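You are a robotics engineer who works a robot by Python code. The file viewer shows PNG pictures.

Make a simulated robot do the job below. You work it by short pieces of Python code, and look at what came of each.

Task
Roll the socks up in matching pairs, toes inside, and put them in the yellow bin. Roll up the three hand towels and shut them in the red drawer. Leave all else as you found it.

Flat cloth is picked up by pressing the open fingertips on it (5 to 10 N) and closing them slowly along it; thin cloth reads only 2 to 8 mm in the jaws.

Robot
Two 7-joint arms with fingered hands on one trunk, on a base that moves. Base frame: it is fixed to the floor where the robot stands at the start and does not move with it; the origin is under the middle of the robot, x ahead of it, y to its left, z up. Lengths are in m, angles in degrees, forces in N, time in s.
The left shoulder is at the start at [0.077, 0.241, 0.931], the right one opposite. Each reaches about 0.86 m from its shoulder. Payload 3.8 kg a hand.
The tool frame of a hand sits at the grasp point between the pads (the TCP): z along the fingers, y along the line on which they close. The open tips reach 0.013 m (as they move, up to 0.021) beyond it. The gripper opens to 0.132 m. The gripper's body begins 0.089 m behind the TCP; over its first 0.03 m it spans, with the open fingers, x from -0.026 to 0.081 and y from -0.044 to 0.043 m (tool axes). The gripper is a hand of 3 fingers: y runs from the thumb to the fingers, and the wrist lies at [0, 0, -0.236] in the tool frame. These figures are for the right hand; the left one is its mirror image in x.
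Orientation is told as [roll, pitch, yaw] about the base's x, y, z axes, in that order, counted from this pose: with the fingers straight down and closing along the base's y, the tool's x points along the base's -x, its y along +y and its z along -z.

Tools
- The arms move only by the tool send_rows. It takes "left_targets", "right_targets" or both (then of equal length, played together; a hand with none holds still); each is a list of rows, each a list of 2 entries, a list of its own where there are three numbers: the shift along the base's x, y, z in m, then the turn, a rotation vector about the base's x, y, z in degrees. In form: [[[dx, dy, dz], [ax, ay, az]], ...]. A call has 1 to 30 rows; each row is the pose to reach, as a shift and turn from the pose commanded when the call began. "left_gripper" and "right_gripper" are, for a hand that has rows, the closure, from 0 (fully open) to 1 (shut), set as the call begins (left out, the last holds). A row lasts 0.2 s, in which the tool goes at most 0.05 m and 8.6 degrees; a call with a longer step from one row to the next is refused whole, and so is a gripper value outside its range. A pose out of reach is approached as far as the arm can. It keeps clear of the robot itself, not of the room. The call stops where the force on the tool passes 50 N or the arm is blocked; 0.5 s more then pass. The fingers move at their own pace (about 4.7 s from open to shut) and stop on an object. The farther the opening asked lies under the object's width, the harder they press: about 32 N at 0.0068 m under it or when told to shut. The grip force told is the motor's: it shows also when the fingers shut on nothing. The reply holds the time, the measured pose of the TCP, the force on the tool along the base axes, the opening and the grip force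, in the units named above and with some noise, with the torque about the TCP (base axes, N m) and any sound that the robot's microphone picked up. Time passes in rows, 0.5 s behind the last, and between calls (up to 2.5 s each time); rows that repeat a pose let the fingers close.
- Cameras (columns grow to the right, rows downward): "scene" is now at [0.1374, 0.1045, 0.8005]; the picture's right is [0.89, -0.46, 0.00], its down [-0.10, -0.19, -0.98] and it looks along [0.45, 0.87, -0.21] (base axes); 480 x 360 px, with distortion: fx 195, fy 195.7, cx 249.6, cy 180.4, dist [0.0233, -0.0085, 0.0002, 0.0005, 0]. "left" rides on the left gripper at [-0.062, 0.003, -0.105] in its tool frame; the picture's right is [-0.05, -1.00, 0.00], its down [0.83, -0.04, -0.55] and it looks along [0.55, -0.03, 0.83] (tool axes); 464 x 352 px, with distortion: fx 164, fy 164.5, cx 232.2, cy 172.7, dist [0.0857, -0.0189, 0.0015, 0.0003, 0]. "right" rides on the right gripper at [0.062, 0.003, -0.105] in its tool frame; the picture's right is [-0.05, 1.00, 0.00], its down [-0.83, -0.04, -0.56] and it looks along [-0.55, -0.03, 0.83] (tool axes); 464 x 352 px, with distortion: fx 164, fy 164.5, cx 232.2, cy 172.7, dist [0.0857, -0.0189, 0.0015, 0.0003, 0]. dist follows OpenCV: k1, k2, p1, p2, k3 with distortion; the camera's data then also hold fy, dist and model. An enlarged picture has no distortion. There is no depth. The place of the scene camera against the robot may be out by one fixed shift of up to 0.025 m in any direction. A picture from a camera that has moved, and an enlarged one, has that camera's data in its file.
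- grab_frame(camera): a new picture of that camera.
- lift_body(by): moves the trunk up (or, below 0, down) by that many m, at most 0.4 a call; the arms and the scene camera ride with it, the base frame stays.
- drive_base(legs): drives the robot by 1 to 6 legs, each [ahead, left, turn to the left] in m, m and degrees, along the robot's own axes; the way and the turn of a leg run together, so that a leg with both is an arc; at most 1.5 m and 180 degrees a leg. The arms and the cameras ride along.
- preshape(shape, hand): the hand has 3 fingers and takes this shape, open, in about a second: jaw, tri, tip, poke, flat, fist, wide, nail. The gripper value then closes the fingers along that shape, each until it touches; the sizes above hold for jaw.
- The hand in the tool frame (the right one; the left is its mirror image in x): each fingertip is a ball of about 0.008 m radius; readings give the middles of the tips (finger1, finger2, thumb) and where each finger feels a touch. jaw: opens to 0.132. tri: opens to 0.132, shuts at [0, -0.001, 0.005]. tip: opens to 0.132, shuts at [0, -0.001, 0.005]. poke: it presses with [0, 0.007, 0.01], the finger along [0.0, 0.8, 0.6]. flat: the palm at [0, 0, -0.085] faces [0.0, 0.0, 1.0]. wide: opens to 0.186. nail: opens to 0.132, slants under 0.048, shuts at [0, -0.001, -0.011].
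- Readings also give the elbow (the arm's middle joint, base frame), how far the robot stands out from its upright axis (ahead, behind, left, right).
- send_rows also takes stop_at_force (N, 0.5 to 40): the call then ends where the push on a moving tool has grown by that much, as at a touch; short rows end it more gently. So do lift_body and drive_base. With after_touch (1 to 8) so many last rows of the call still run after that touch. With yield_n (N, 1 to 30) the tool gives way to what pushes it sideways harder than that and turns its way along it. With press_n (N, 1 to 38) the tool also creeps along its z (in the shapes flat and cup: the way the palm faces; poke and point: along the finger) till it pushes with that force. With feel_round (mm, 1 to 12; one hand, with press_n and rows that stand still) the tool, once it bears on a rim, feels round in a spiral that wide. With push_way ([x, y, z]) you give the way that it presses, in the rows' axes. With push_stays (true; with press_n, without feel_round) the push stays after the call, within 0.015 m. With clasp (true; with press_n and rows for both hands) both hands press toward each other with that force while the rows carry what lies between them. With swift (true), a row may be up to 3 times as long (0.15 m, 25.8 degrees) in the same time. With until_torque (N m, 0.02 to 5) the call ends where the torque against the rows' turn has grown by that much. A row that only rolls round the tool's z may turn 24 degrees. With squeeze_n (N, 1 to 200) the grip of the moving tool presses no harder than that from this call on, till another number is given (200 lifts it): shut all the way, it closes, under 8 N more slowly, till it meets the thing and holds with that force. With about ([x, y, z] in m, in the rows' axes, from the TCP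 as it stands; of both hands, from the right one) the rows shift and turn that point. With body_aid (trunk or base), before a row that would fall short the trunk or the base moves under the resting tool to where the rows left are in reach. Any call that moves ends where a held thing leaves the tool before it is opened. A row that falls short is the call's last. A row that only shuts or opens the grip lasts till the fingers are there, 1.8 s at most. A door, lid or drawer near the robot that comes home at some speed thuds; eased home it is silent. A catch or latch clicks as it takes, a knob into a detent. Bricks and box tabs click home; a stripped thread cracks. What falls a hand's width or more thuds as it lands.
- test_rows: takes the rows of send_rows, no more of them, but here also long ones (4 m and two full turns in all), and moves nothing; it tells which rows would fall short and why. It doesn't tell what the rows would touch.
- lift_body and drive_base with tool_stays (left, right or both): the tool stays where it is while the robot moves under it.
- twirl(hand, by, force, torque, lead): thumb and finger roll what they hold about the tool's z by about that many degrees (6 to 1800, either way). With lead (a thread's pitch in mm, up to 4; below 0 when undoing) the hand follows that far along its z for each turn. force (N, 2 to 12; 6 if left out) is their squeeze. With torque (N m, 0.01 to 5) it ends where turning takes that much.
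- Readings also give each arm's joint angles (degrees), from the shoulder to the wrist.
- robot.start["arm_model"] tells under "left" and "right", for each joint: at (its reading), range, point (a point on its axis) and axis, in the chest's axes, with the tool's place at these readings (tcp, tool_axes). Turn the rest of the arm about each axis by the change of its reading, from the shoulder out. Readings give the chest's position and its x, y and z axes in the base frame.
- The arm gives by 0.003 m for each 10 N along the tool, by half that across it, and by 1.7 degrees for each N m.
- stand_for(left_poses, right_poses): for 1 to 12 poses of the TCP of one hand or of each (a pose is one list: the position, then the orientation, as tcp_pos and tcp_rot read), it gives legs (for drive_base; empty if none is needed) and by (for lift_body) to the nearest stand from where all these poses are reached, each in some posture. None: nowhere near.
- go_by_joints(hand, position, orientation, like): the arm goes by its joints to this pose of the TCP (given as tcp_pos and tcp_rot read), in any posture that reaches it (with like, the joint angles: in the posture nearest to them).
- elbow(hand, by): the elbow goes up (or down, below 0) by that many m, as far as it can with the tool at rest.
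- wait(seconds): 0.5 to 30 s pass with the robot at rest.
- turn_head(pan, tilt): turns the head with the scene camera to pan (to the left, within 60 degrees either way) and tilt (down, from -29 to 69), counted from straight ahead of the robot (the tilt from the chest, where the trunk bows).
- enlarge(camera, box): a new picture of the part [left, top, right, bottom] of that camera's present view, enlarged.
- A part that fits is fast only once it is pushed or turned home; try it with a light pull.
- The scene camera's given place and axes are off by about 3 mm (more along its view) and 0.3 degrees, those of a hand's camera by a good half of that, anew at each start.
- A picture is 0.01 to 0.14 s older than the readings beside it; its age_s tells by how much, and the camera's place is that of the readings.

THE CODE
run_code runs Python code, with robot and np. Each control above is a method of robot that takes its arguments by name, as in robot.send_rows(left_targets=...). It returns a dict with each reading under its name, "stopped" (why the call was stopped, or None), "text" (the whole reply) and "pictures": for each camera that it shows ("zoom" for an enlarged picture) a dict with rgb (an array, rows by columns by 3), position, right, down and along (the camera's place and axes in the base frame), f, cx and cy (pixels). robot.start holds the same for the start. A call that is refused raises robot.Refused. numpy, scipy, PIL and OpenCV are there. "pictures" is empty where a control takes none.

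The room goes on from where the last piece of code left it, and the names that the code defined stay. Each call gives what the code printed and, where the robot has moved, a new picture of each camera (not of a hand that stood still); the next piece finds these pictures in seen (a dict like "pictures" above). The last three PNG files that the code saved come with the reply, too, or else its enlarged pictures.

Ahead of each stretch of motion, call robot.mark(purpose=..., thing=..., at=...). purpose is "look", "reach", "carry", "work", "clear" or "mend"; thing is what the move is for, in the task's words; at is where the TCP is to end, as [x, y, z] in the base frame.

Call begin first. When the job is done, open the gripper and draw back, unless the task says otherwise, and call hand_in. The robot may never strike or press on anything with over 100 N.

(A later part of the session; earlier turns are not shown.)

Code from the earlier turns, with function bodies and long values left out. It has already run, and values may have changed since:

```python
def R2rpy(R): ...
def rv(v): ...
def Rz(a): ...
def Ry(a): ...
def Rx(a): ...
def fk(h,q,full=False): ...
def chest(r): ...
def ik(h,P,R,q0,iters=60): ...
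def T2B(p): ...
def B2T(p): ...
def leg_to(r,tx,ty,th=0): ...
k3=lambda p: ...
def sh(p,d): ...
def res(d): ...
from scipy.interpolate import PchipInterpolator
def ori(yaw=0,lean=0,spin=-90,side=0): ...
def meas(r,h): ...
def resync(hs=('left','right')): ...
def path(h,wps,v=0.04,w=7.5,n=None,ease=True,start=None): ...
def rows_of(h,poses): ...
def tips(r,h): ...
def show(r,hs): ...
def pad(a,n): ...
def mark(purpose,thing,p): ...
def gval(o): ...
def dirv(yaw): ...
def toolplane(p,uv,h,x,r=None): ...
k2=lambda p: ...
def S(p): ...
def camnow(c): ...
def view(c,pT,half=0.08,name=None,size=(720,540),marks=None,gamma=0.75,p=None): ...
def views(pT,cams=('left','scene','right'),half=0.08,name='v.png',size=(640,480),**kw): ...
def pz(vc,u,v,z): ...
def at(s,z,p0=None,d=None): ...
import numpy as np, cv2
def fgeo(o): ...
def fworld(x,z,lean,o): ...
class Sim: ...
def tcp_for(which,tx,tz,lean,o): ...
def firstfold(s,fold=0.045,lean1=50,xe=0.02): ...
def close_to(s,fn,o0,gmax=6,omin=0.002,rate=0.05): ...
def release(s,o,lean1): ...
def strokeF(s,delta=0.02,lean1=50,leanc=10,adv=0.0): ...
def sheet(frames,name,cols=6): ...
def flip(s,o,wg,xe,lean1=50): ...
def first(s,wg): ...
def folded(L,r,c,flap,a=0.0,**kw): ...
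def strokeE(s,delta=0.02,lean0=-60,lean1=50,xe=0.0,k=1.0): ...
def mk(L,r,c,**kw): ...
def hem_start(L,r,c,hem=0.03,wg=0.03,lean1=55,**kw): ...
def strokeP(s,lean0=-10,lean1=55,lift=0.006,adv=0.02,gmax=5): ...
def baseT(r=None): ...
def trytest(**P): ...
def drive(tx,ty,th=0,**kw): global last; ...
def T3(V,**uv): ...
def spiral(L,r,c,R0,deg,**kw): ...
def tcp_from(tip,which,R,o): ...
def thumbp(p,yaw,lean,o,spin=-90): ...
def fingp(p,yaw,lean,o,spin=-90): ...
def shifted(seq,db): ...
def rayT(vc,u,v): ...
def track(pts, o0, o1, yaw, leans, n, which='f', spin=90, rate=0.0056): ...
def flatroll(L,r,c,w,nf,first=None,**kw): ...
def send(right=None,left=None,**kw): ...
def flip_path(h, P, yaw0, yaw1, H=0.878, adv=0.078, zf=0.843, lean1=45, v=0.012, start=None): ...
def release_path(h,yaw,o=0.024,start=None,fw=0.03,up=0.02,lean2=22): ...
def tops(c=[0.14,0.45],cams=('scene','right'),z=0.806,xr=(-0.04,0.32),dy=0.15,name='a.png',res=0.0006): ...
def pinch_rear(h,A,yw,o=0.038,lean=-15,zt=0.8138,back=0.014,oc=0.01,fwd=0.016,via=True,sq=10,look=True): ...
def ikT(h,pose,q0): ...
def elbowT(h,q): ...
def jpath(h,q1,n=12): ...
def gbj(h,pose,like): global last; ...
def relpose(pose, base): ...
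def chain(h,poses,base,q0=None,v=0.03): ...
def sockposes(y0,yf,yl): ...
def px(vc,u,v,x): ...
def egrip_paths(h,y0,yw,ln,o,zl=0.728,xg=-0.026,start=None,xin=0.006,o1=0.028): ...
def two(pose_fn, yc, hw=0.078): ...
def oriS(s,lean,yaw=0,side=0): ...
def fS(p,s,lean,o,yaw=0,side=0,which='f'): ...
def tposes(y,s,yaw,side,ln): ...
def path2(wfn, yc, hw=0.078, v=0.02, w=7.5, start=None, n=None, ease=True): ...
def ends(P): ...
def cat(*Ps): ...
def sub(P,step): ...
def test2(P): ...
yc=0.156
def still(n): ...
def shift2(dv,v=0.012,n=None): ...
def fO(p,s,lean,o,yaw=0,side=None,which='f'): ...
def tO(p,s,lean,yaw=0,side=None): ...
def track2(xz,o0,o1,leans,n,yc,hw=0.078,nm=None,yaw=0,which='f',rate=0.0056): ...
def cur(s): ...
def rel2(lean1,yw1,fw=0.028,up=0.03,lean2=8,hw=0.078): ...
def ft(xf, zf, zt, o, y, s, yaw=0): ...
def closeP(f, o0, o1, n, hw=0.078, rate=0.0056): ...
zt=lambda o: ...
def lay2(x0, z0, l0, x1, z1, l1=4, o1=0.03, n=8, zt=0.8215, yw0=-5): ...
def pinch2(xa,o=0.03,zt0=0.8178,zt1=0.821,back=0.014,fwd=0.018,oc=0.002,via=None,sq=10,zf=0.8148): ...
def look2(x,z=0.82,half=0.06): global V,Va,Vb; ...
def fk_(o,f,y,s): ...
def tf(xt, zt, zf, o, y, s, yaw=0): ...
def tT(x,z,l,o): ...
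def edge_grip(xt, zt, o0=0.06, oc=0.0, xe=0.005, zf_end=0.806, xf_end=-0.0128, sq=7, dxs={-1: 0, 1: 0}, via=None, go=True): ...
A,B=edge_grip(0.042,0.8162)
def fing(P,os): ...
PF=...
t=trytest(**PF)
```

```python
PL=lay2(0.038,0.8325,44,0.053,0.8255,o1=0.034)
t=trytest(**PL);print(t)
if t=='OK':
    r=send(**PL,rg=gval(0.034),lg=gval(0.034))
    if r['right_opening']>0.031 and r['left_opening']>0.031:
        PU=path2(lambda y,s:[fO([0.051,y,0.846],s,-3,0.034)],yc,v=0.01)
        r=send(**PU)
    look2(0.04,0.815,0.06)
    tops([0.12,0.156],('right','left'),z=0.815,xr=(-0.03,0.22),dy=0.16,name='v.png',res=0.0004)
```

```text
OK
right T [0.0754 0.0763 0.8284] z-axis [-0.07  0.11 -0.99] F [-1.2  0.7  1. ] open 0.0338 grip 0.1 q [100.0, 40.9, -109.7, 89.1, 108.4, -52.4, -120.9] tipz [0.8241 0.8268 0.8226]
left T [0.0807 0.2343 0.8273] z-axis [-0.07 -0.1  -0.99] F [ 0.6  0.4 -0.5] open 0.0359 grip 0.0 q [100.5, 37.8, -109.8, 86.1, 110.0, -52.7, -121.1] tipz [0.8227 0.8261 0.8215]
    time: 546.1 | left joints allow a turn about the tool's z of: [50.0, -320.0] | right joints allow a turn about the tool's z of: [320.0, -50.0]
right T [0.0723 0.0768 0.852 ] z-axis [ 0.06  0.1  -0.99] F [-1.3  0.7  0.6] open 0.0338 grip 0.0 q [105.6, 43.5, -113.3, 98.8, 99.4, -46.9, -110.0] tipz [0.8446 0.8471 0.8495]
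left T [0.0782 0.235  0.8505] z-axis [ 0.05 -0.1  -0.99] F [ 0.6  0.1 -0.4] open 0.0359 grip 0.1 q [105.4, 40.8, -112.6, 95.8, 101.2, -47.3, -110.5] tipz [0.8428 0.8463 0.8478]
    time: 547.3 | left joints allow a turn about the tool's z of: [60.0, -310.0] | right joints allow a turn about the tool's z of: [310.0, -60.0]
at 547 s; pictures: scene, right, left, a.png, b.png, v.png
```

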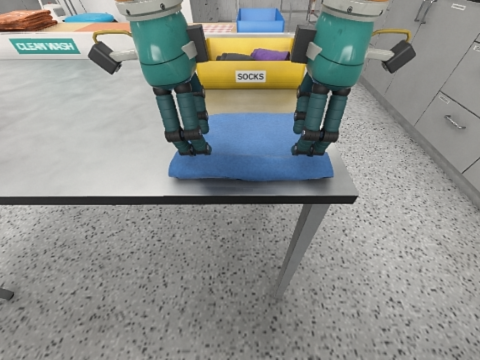

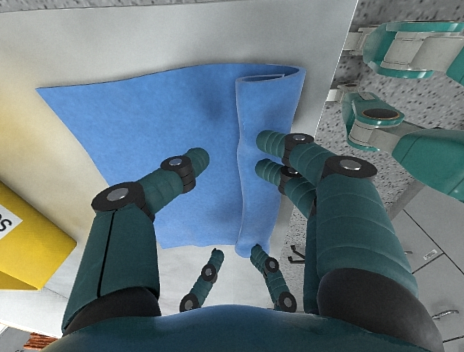

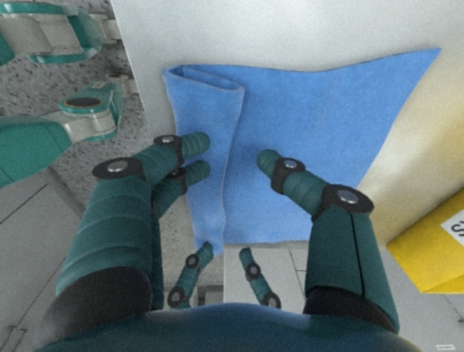

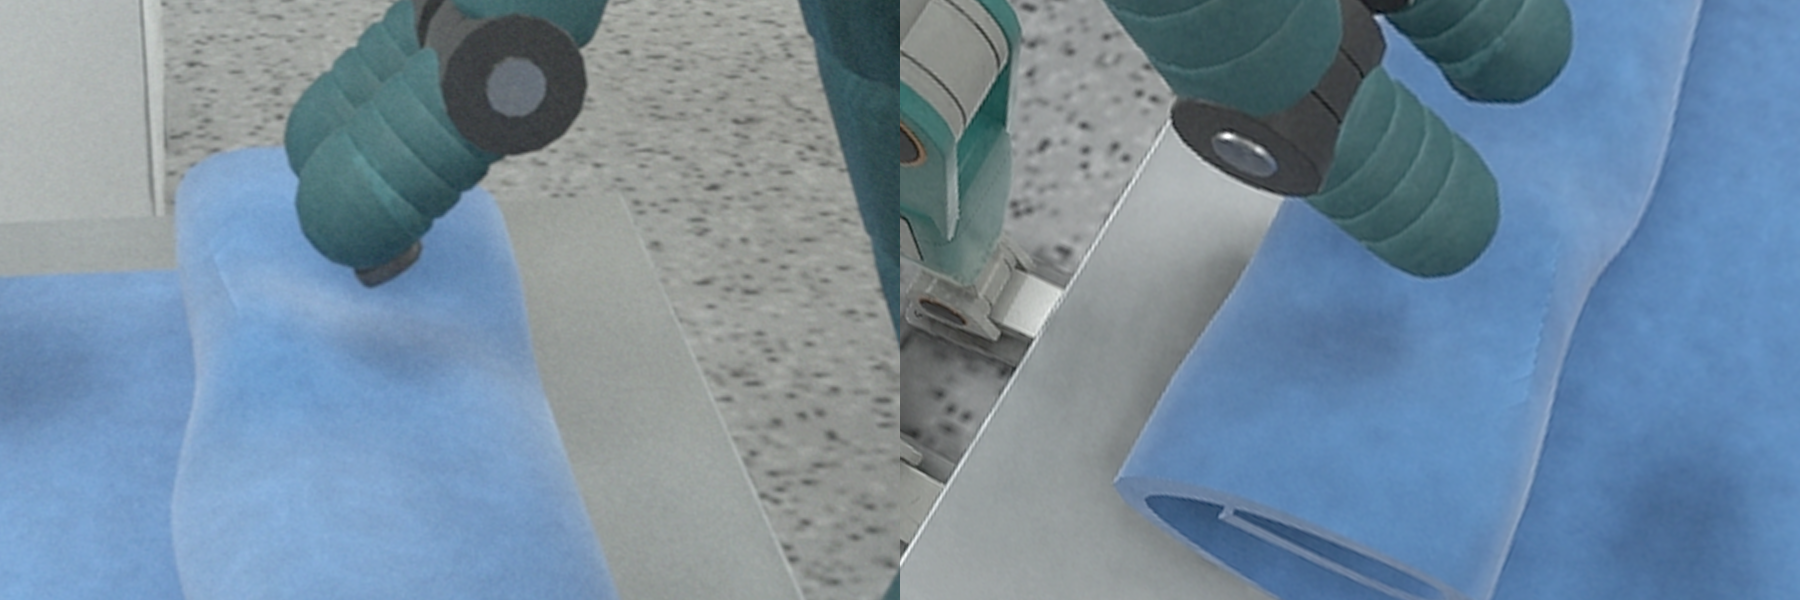

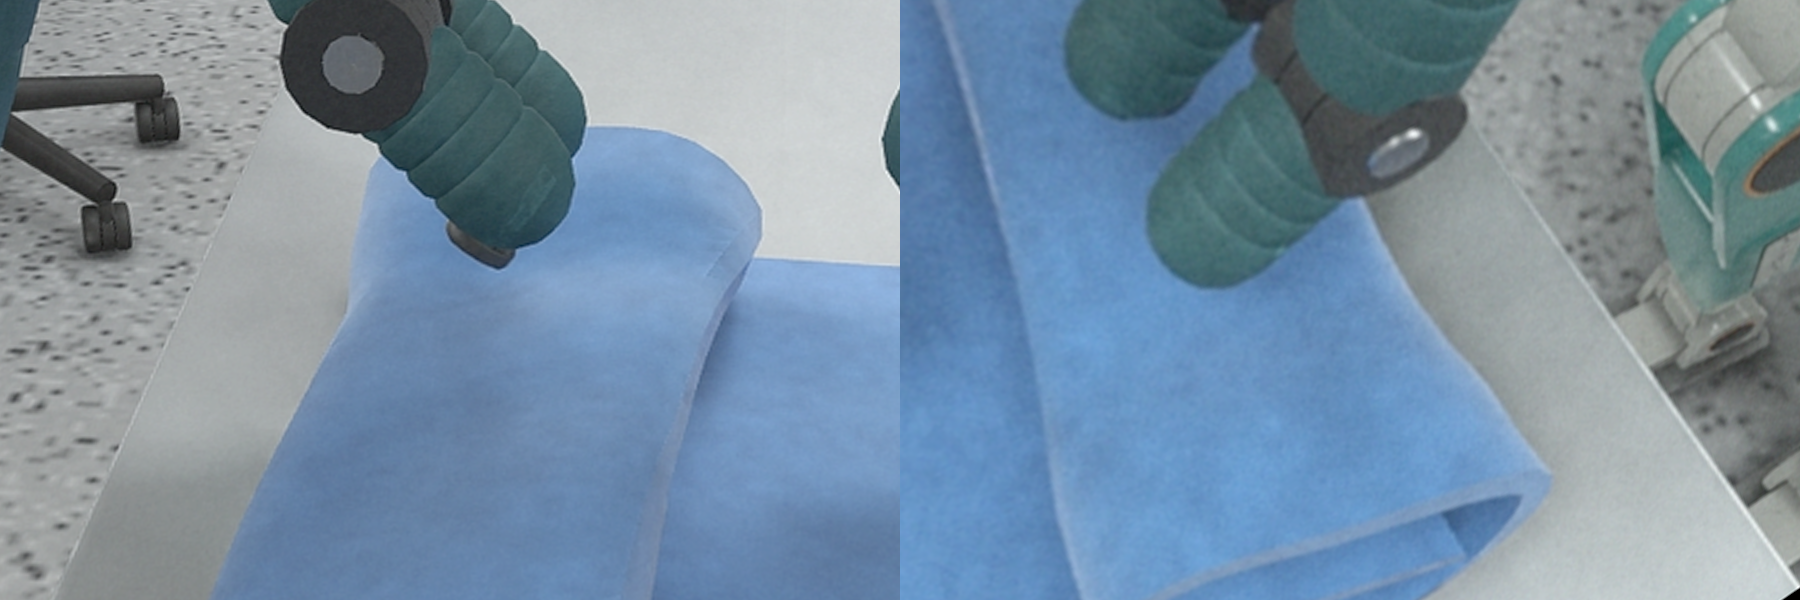

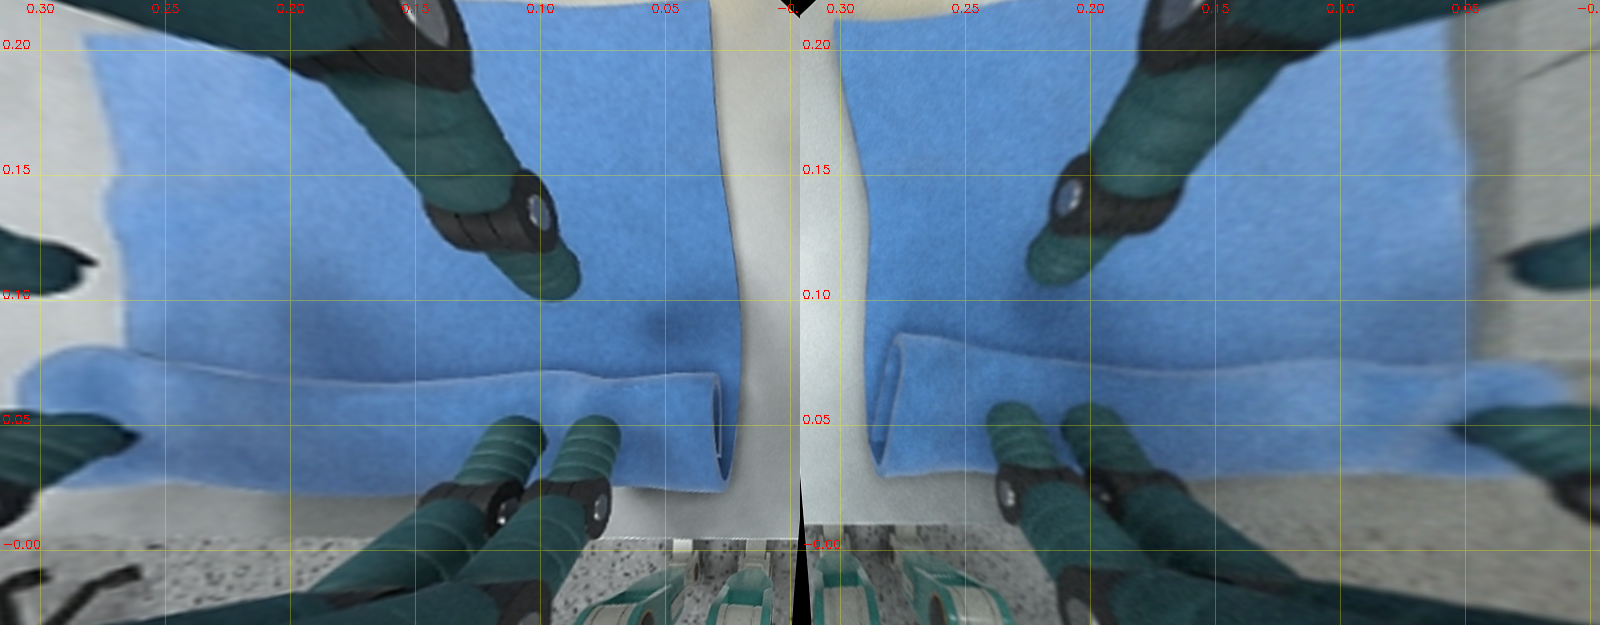

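```python
def edge_grip(xt,zt,o0=0.06,oc=0.0,xe=0.005,zf_end=0.806,xf_end=-0.0128,l0=-41,dxs={-1:0,1:0},zc=0.022,nd=4):
    W=lambda y,s:[fO([-0.002,y,zt+zc],s,-13,o0),fO([xt+dxs[s]+0.002,y,zt+0.032],s,l0+14,o0,which='t'),fO([xt+dxs[s],y,zt+0.015],s,l0+3,o0,which='t'),fO([xt+dxs[s],y,zt],s,l0,o0,which='t')]
    A=path2(W,yc,v=0.018)
    n=int(np.ceil((o0-oc)/0.0056))+2;d=oc+0.0165
    xl,zl=xf_end+d*np.cos(np.radians(50)),zf_end+d*np.sin(np.radians(50))
    def f(o,fr,y,s):
        K=np.array([[0,xt+dxs[s],zt,l0],[nd,xe+0.002,zt,-46],[n-5.5,xe-0.001,zt,-50],[n-2,xl,zl,-50],[n,xl,zl+0.0005,-50]]);x,z,l=PchipInterpolator(K[:,0],K[:,1:])(fr*n)
        return fO([x,y,z],s,l,o,which='t')
    return A,closeP(f,o0,oc,n)
A,B=edge_grip(0.051,0.8205,o0=0.066,oc=0.002,l0=-35,zf_end=0.8075,xf_end=-0.0118,zc=0.026,nd=5)
fing(A['right'],[min(0.066,0.034+0.0056*(i+1)) for i in range(len(A['right']))]);print()
fing(B['right'],[max(0.002,0.066-0.0056*(i+1)) for i in range(len(B['right']))])
t=test2(cat(A,B));print(t)
if t=='OK':
    mark('reach','blue hand towel',B['right'][-1][0])
    r=send(**A,rg=gval(0.066),lg=gval(0.066))
    r=send(**B,rg=1.0,lg=1.0,squeeze_n=7)
    look2(0.0,0.816,0.06)
```

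```text
[0.037 0.078 0.849] [0.093 0.078 0.855]
[0.018 0.078 0.85 ] [0.08  0.078 0.861]
[0.002 0.078 0.848] [0.067 0.078 0.865]
[-0.016  0.078  0.837] [0.054 0.078 0.86 ]
[-0.024  0.078  0.82 ] [0.048 0.078 0.851]
[-0.023  0.078  0.8  ] [0.049 0.078 0.841]
[-0.02   0.078  0.781] [0.048 0.078 0.828]
[-0.019  0.078  0.772] [0.048 0.078 0.821]

[-0.025  0.078  0.773] [0.035 0.078 0.821]
[-0.03   0.078  0.774] [0.024 0.078 0.821]
[-0.034  0.078  0.775] [0.014 0.078 0.821]
[-0.035  0.078  0.778] [0.008 0.078 0.821]
[-0.033  0.078  0.781] [0.004 0.078 0.821]
[-0.029  0.078  0.784] [0.003 0.078 0.821]
[-0.026  0.078  0.787] [0.002 0.078 0.821]
[-0.022  0.078  0.791] [0.002 0.078 0.821]
[-0.019  0.078  0.795] [0.001 0.078 0.821]
[-0.017  0.078  0.8  ] [-0.001  0.078  0.821]
[-0.015  0.078  0.805] [-0.002  0.078  0.822]
[-0.014  0.078  0.807] [-0.003  0.078  0.822]
[-0.014  0.078  0.807] [-0.003  0.078  0.822]
[-0.014  0.078  0.807] [-0.003  0.078  0.823]
OK
right T [0.0111 0.0773 0.8   ] z-axis [ 0.57  0.1  -0.82] F [-1.   0.5  0.7] open 0.0655 grip 0.1 q [94.6, 38.5, -120.4, 126.3, 22.6, -67.7, -45.8] tipz [0.7715 0.7728 0.821 ]
left T [0.0169 0.2347 0.8001] z-axis [ 0.57 -0.11 -0.81] F [ 0.4 -0.3  0.3] open 0.0655 grip 0.1 q [97.2, 34.6, -121.6, 124.0, 24.5, -66.3, -43.0] tipz [0.7717 0.7741 0.8211]
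    time: 549.3 | left joints allow a turn about the tool's z of: [170.0, -330.0] | right joints allow a turn about the tool's z of: [330.0, -160.0]
right T [-0.0126  0.0772  0.8167] z-axis [ 0.76  0.11 -0.64] F [-4.1  1.  -0.4] open 0.0 grip 5.1 q [89.2, 31.9, -124.5, 132.2, 6.6, -91.8, -37.8] tipz [0.8047 0.8072 0.823 ]
left T [-0.0064  0.234   0.8148] z-axis [ 0.76 -0.1  -0.64] F [-0.8 -0.8 -0.4] open 0.0 grip 5.2 q [92.0, 27.7, -124.6, 129.4, 10.9, -90.6, -35.2] tipz [0.8049 0.807  0.8214]
    time: 552.4 | left_touch: [[-0.0164, 0.0069, 0.0157], -, -] | right_touch: [[0.0161, 0.0079, 0.0169], -, -] | left joints allow a turn about the tool's z of: [170.0, -330.0] | right joints allow a turn about the tool's z of: [330.0, -170.0]
at 552 s; pictures: scene, right, left, v.png, a.png, b.png
```

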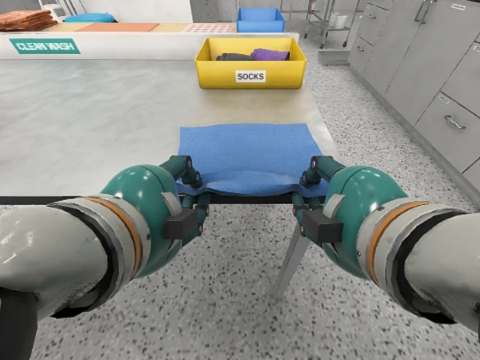

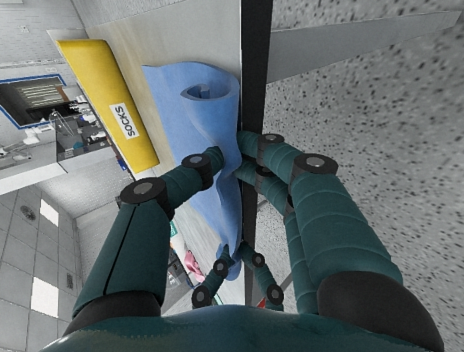

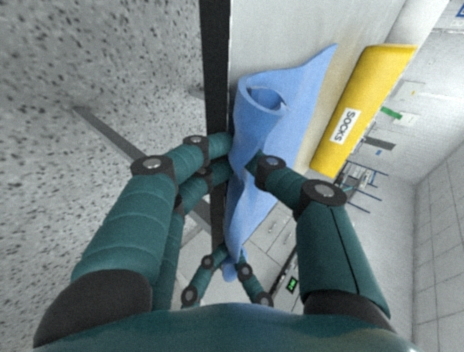

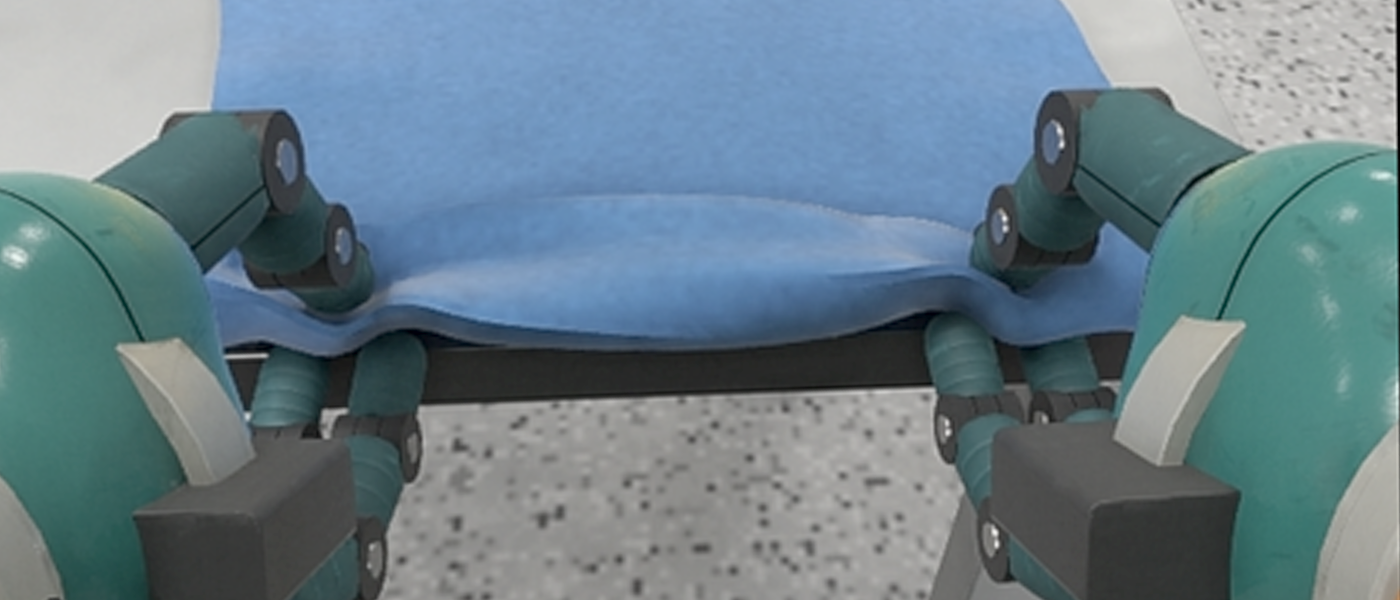

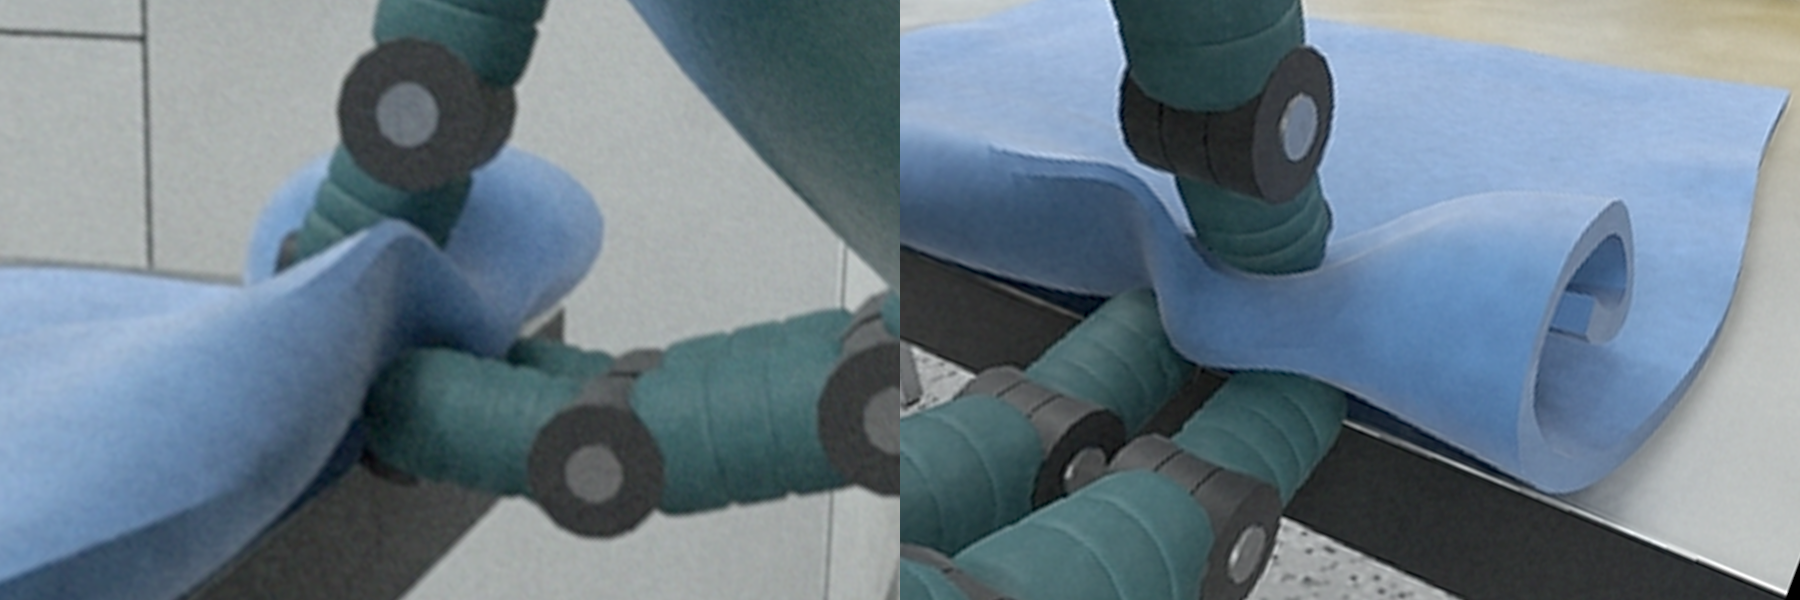

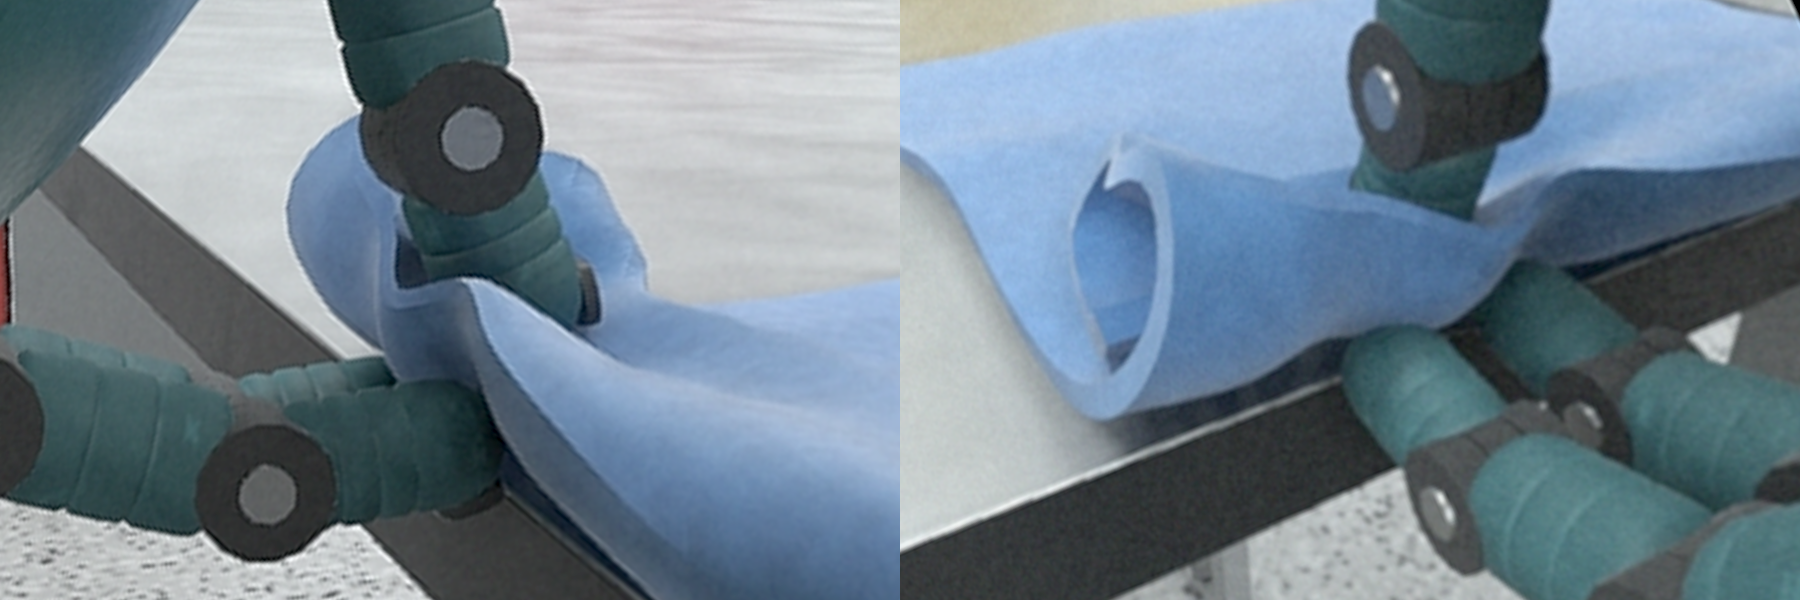

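```python
PF=path2(lambda y,s:[tO([-0.005,y,0.832],s,-38),tO([0.009,y,0.845],s,-10),tO([0.027,y,0.849],s,18,-2),tO([0.043,y,0.843],s,37,-4),tO([0.052,y,0.836],s,43,-5)],yc,v=0.013,w=8)
t=trytest(**PF);print(t,len(PF['right']))
if t=='OK':
    mark('work','blue hand towel',PF['right'][-1][0])
    r=send(**PF)
    look2(0.045,0.825,0.06)
```

```text
OK 13
right T [0.0488 0.0779 0.8357] z-axis [-0.67  0.16 -0.73] F [-1.1  2.1  1.2] open 0.0 grip 7.0 q [87.6, 22.3, -103.0, 39.3, 138.8, -96.5, -146.5] tipz [0.8347 0.8374 0.8254]
left T [0.0551 0.2338 0.8336] z-axis [-0.67 -0.16 -0.73] F [ 0.1 -0.8 -0.1] open 0.0 grip 6.9 q [87.0, 16.7, -102.6, 30.2, 138.6, -99.8, -148.3] tipz [0.8339 0.8361 0.8239]
    time: 555.7 | left joints allow a turn about the tool's z of: [20.0, -320.0] | right joints allow a turn about the tool's z of: [320.0, -30.0]
at 556 s; pictures: scene, right, left, v.png, a.png, b.png
```

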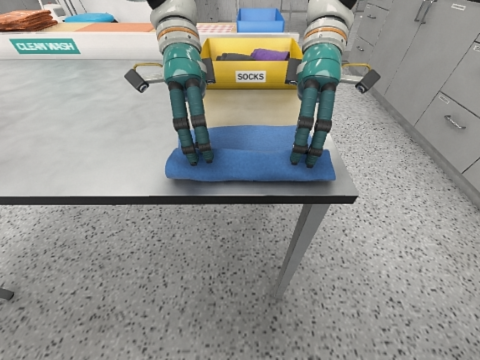

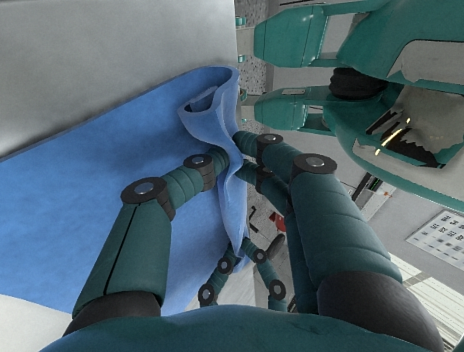

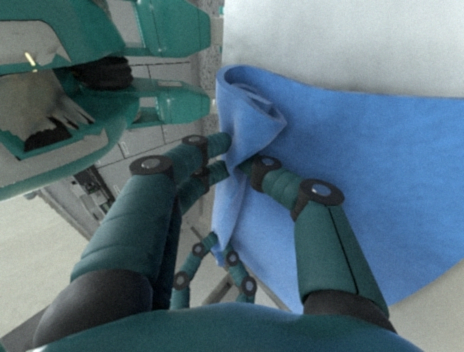

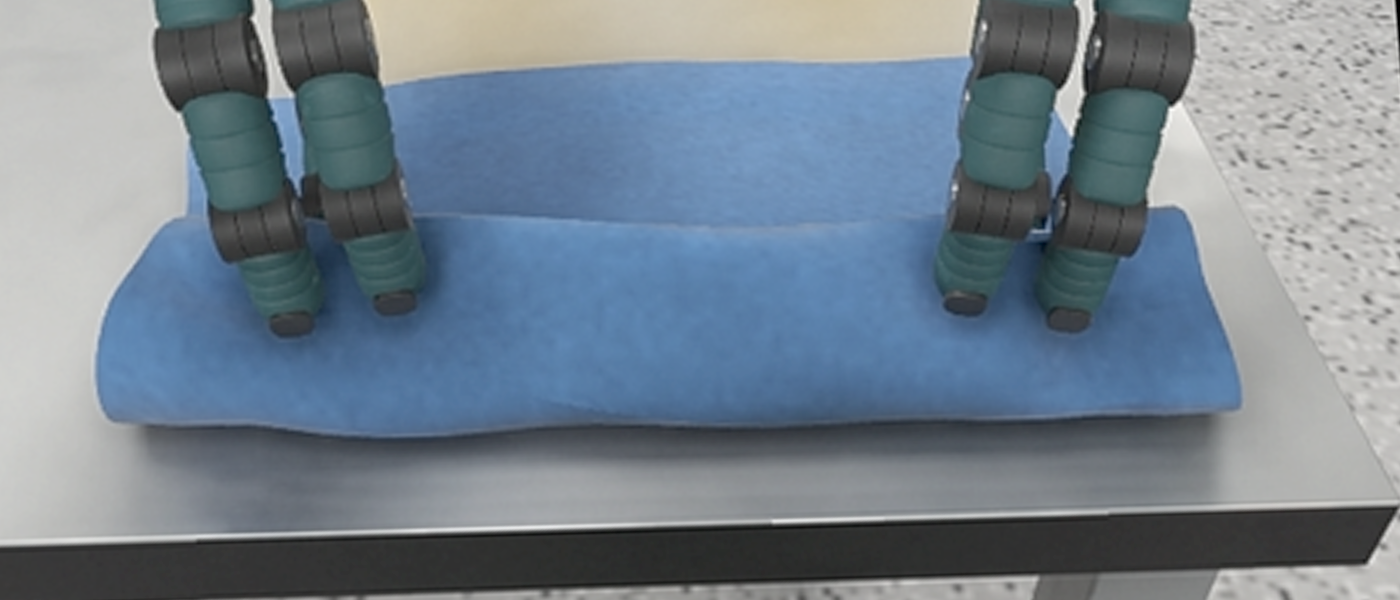

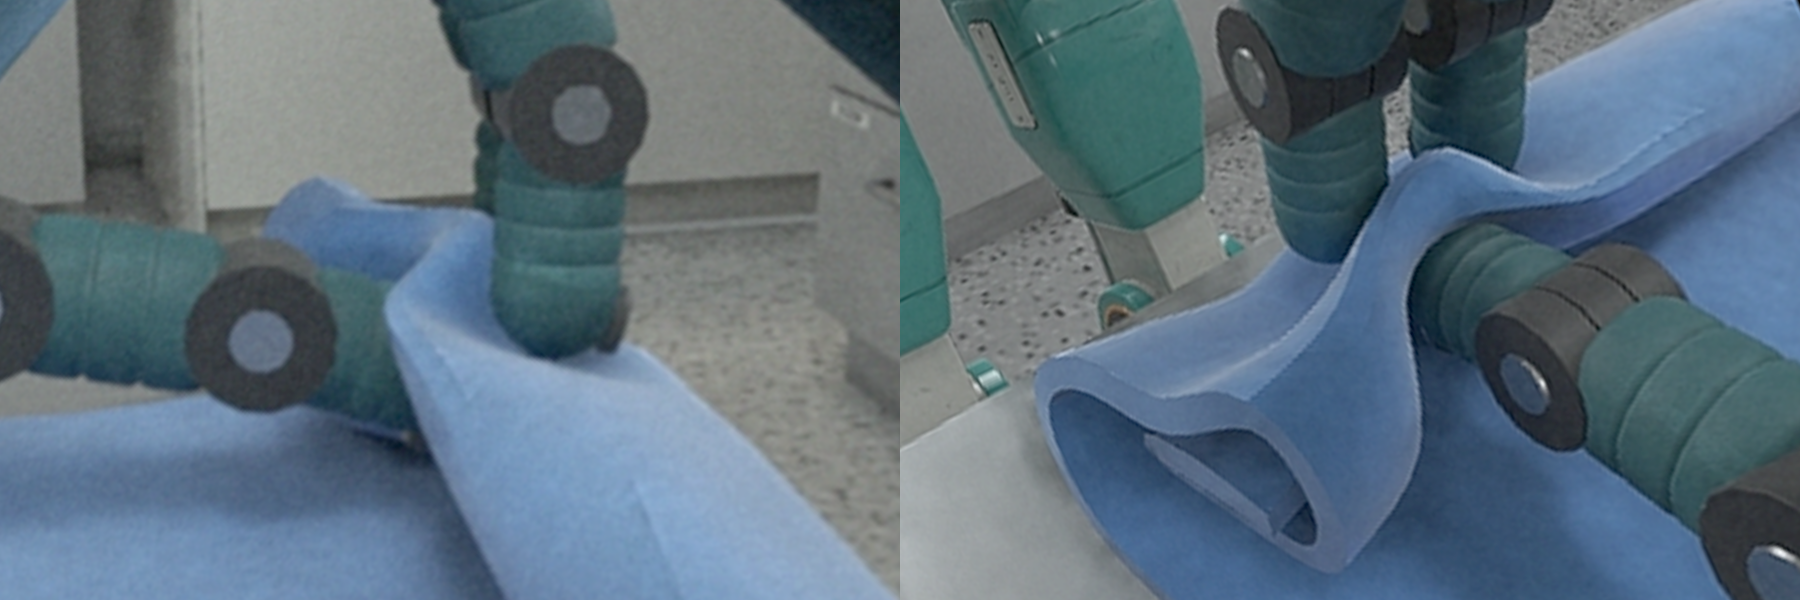

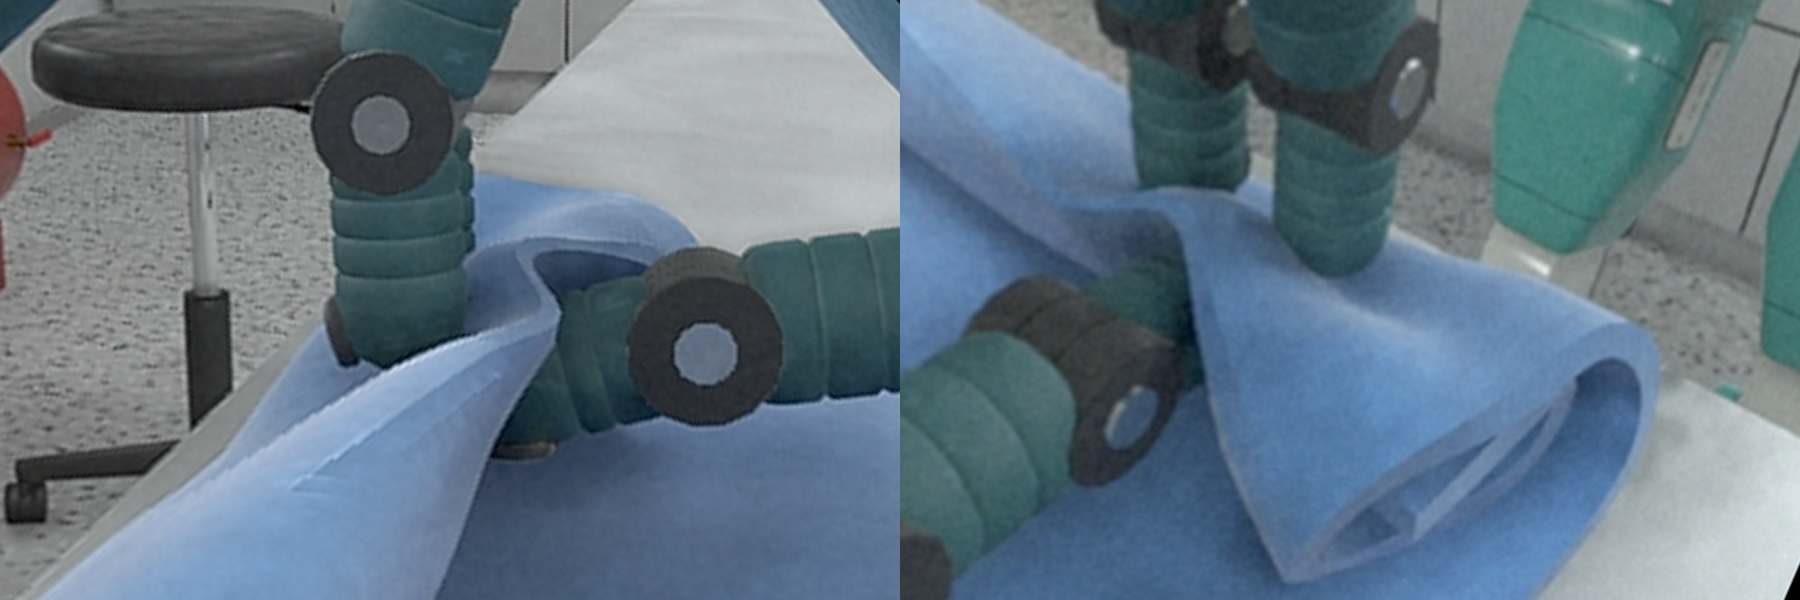

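```python
PL=lay2(0.044,0.836,43,0.061,0.8305,o1=0.036,zt=0.823)
t=trytest(**PL);print(t)
if t=='OK':
    r=send(**PL,rg=gval(0.036),lg=gval(0.036))
    if r['right_opening']>0.033 and r['left_opening']>0.033:
        PU=path2(lambda y,s:[fO([0.059,y,0.854],s,-3,0.036)],yc,v=0.012)
        r=send(**PU)
    look2(0.05,0.82,0.06)
    tops([0.12,0.156],('right','left'),z=0.818,xr=(-0.03,0.22),dy=0.16,name='v.png',res=0.0004)
```

```text
OK
right T [0.0841 0.0771 0.8331] z-axis [-0.07  0.1  -0.99] F [-1.2  0.8  0.8] open 0.0361 grip 0.1 q [99.9, 40.4, -108.7, 87.0, 109.2, -54.0, -122.5] tipz [0.8288 0.8311 0.8265]
left T [0.0907 0.2348 0.8315] z-axis [-0.07 -0.1  -0.99] F [ 0.3  0.2 -0.1] open 0.037 grip 0.0 q [100.9, 37.0, -109.9, 83.6, 111.7, -53.7, -123.1] tipz [0.8272 0.8291 0.8254]
    time: 557.7 | left joints allow a turn about the tool's z of: [50.0, -320.0] | right joints allow a turn about the tool's z of: [320.0, -50.0]
right T [0.0821 0.0768 0.8598] z-axis [ 0.05  0.1  -0.99] F [-1.2  0.9  0.3] open 0.0361 grip 0.0 q [105.9, 43.7, -112.2, 96.8, 101.8, -48.3, -112.6] tipz [0.8523 0.8547 0.8566]
left T [0.088  0.2347 0.8573] z-axis [ 0.05 -0.1  -0.99] F [ 0.5  0.2 -0.1] open 0.0366 grip 0.0 q [106.2, 40.4, -112.5, 93.9, 103.3, -48.2, -112.7] tipz [0.85   0.8517 0.8545]
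    time: 559.0 | left joints allow a turn about the tool's z of: [60.0, -310.0] | right joints allow a turn about the tool's z of: [310.0, -60.0]
at 559 s; pictures: scene, right, left, a.png, b.png, v.png
```

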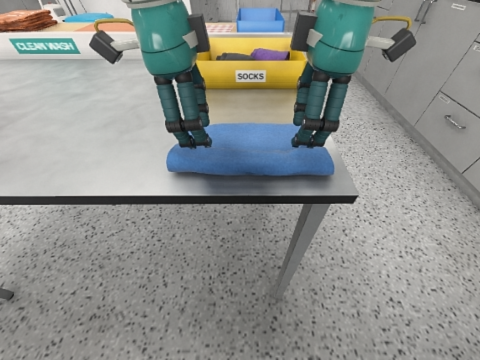

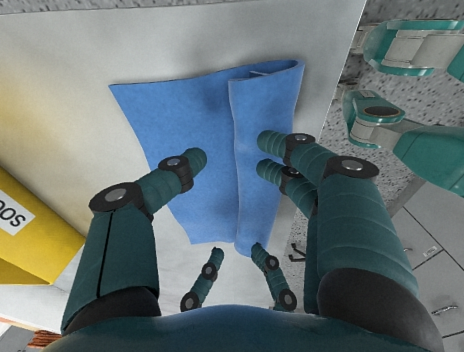

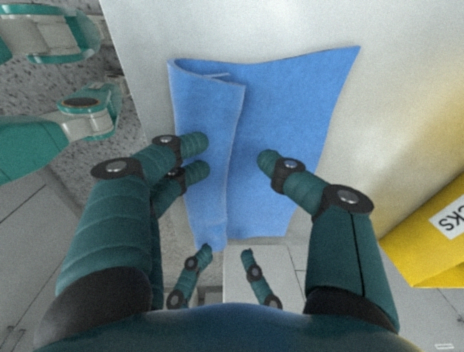

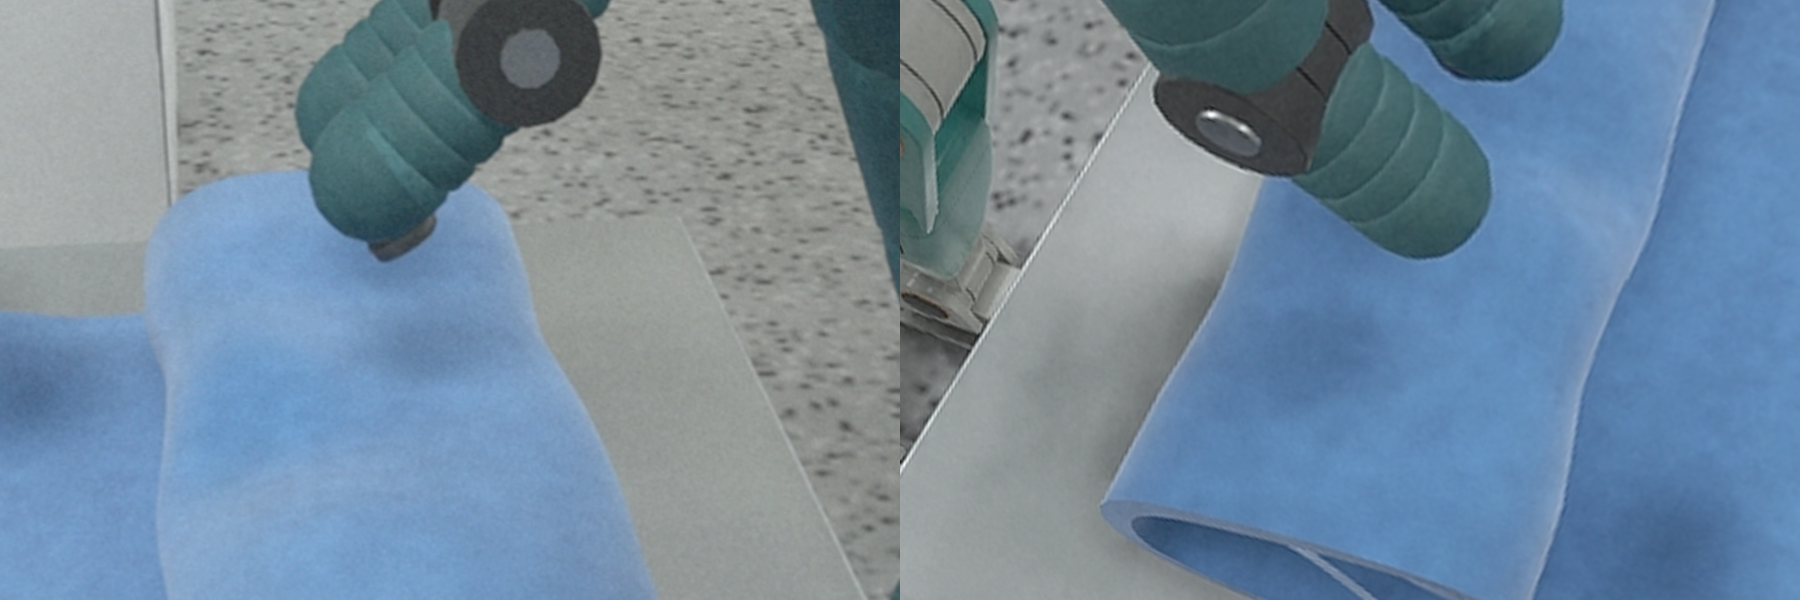

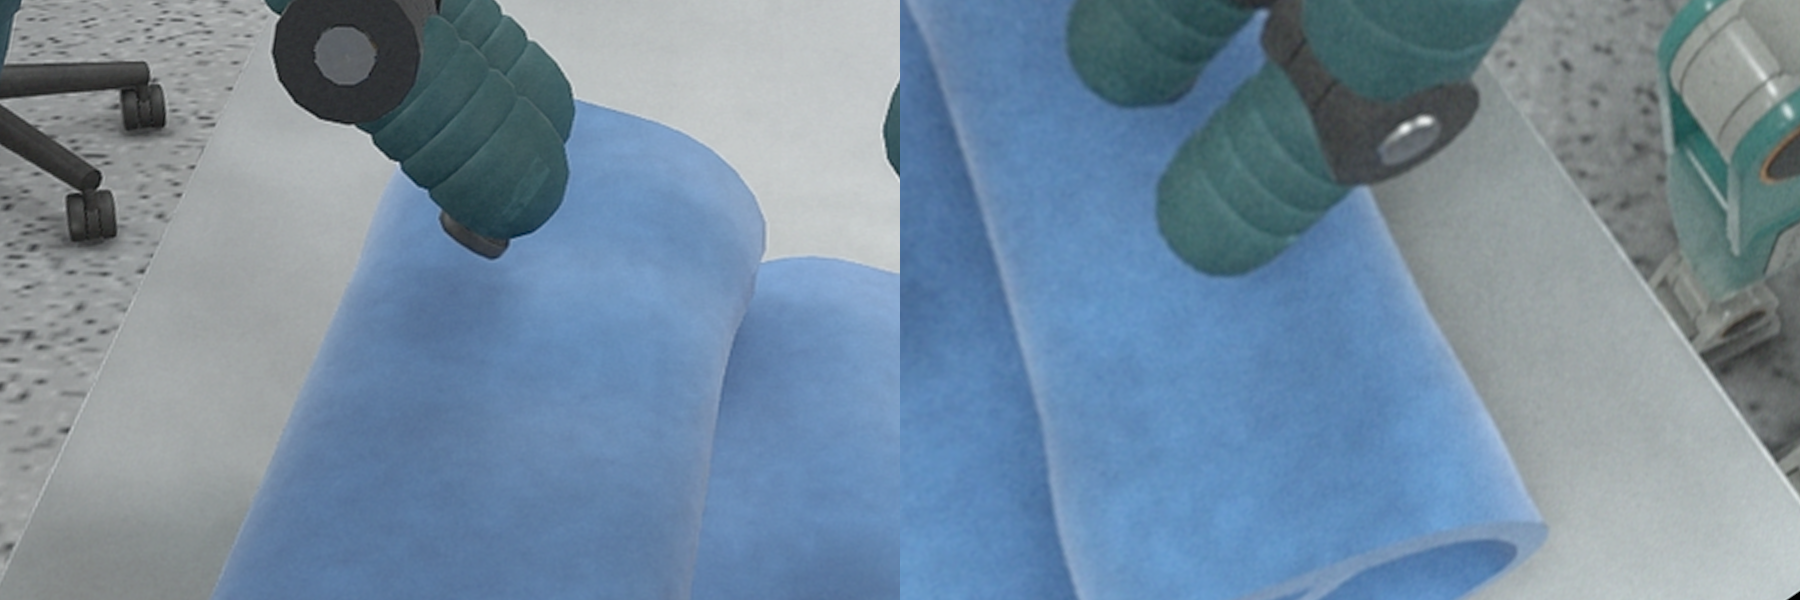

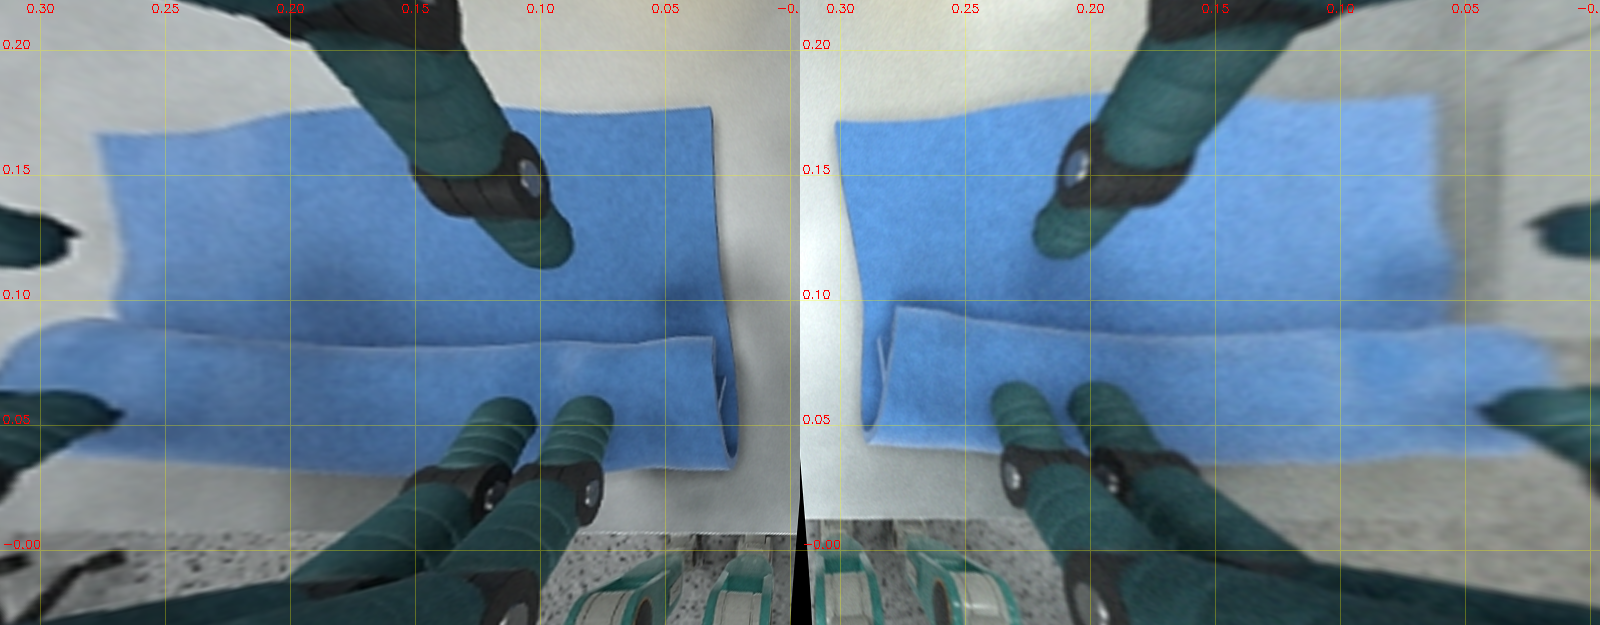

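```python
A,B=edge_grip(0.061,0.8235,o0=0.076,oc=0.002,l0=-33,zf_end=0.8082,xf_end=-0.0135,zc=0.03,nd=6,xe=0.004,dxs={-1:-0.001,1:0.001})
t=test2(cat(A,B));print(t)
if t=='OK':
    mark('reach','blue hand towel',B['right'][-1][0])
    r=send(**A,rg=gval(0.076),lg=gval(0.076))
    r=send(**B,rg=1.0,lg=1.0,squeeze_n=7)
    look2(0.0,0.82,0.06)
```

```text
OK
right T [0.0156 0.0772 0.8016] z-axis [ 0.55  0.1  -0.83] F [-1.1  0.4  1.3] open 0.0761 grip 0.0 q [96.2, 38.9, -120.4, 125.4, 25.5, -64.7, -46.8] tipz [0.7719 0.7737 0.824 ]
left T [0.0239 0.2341 0.7993] z-axis [ 0.54 -0.1  -0.83] F [-0.1  0.3  1.8] open 0.0759 grip 0.1 q [98.6, 34.7, -121.3, 122.1, 28.3, -63.2, -45.0] tipz [0.769  0.771  0.8225]
    time: 561.2 | left joints allow a turn about the tool's z of: [160.0, -330.0] | right joints allow a turn about the tool's z of: [330.0, -160.0]
right T [-0.0138  0.0772  0.8176] z-axis [ 0.76  0.1  -0.64] F [-0.5  0.4  0.5] open 0.0014 grip 7.3 q [89.0, 32.1, -124.0, 132.5, 6.9, -92.2, -38.1] tipz [0.8093 0.8109 0.8291]
left T [-0.0078  0.2343  0.8153] z-axis [ 0.76 -0.1  -0.64] F [-0.8 -0.2 -0.4] open 0.0039 grip 5.3 q [92.1, 27.6, -124.8, 129.7, 10.9, -90.8, -35.0] tipz [0.8053 0.8084 0.8273]
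    time: 564.9 | left_touch: [[-0.016, 0.0046, 0.0148], -, -] | left joints allow a turn about the tool's z of: [170.0, -330.0] | right joints allow a turn about the tool's z of: [330.0, -170.0]
at 565 s; pictures: scene, right, left, v.png, a.png, b.png
```

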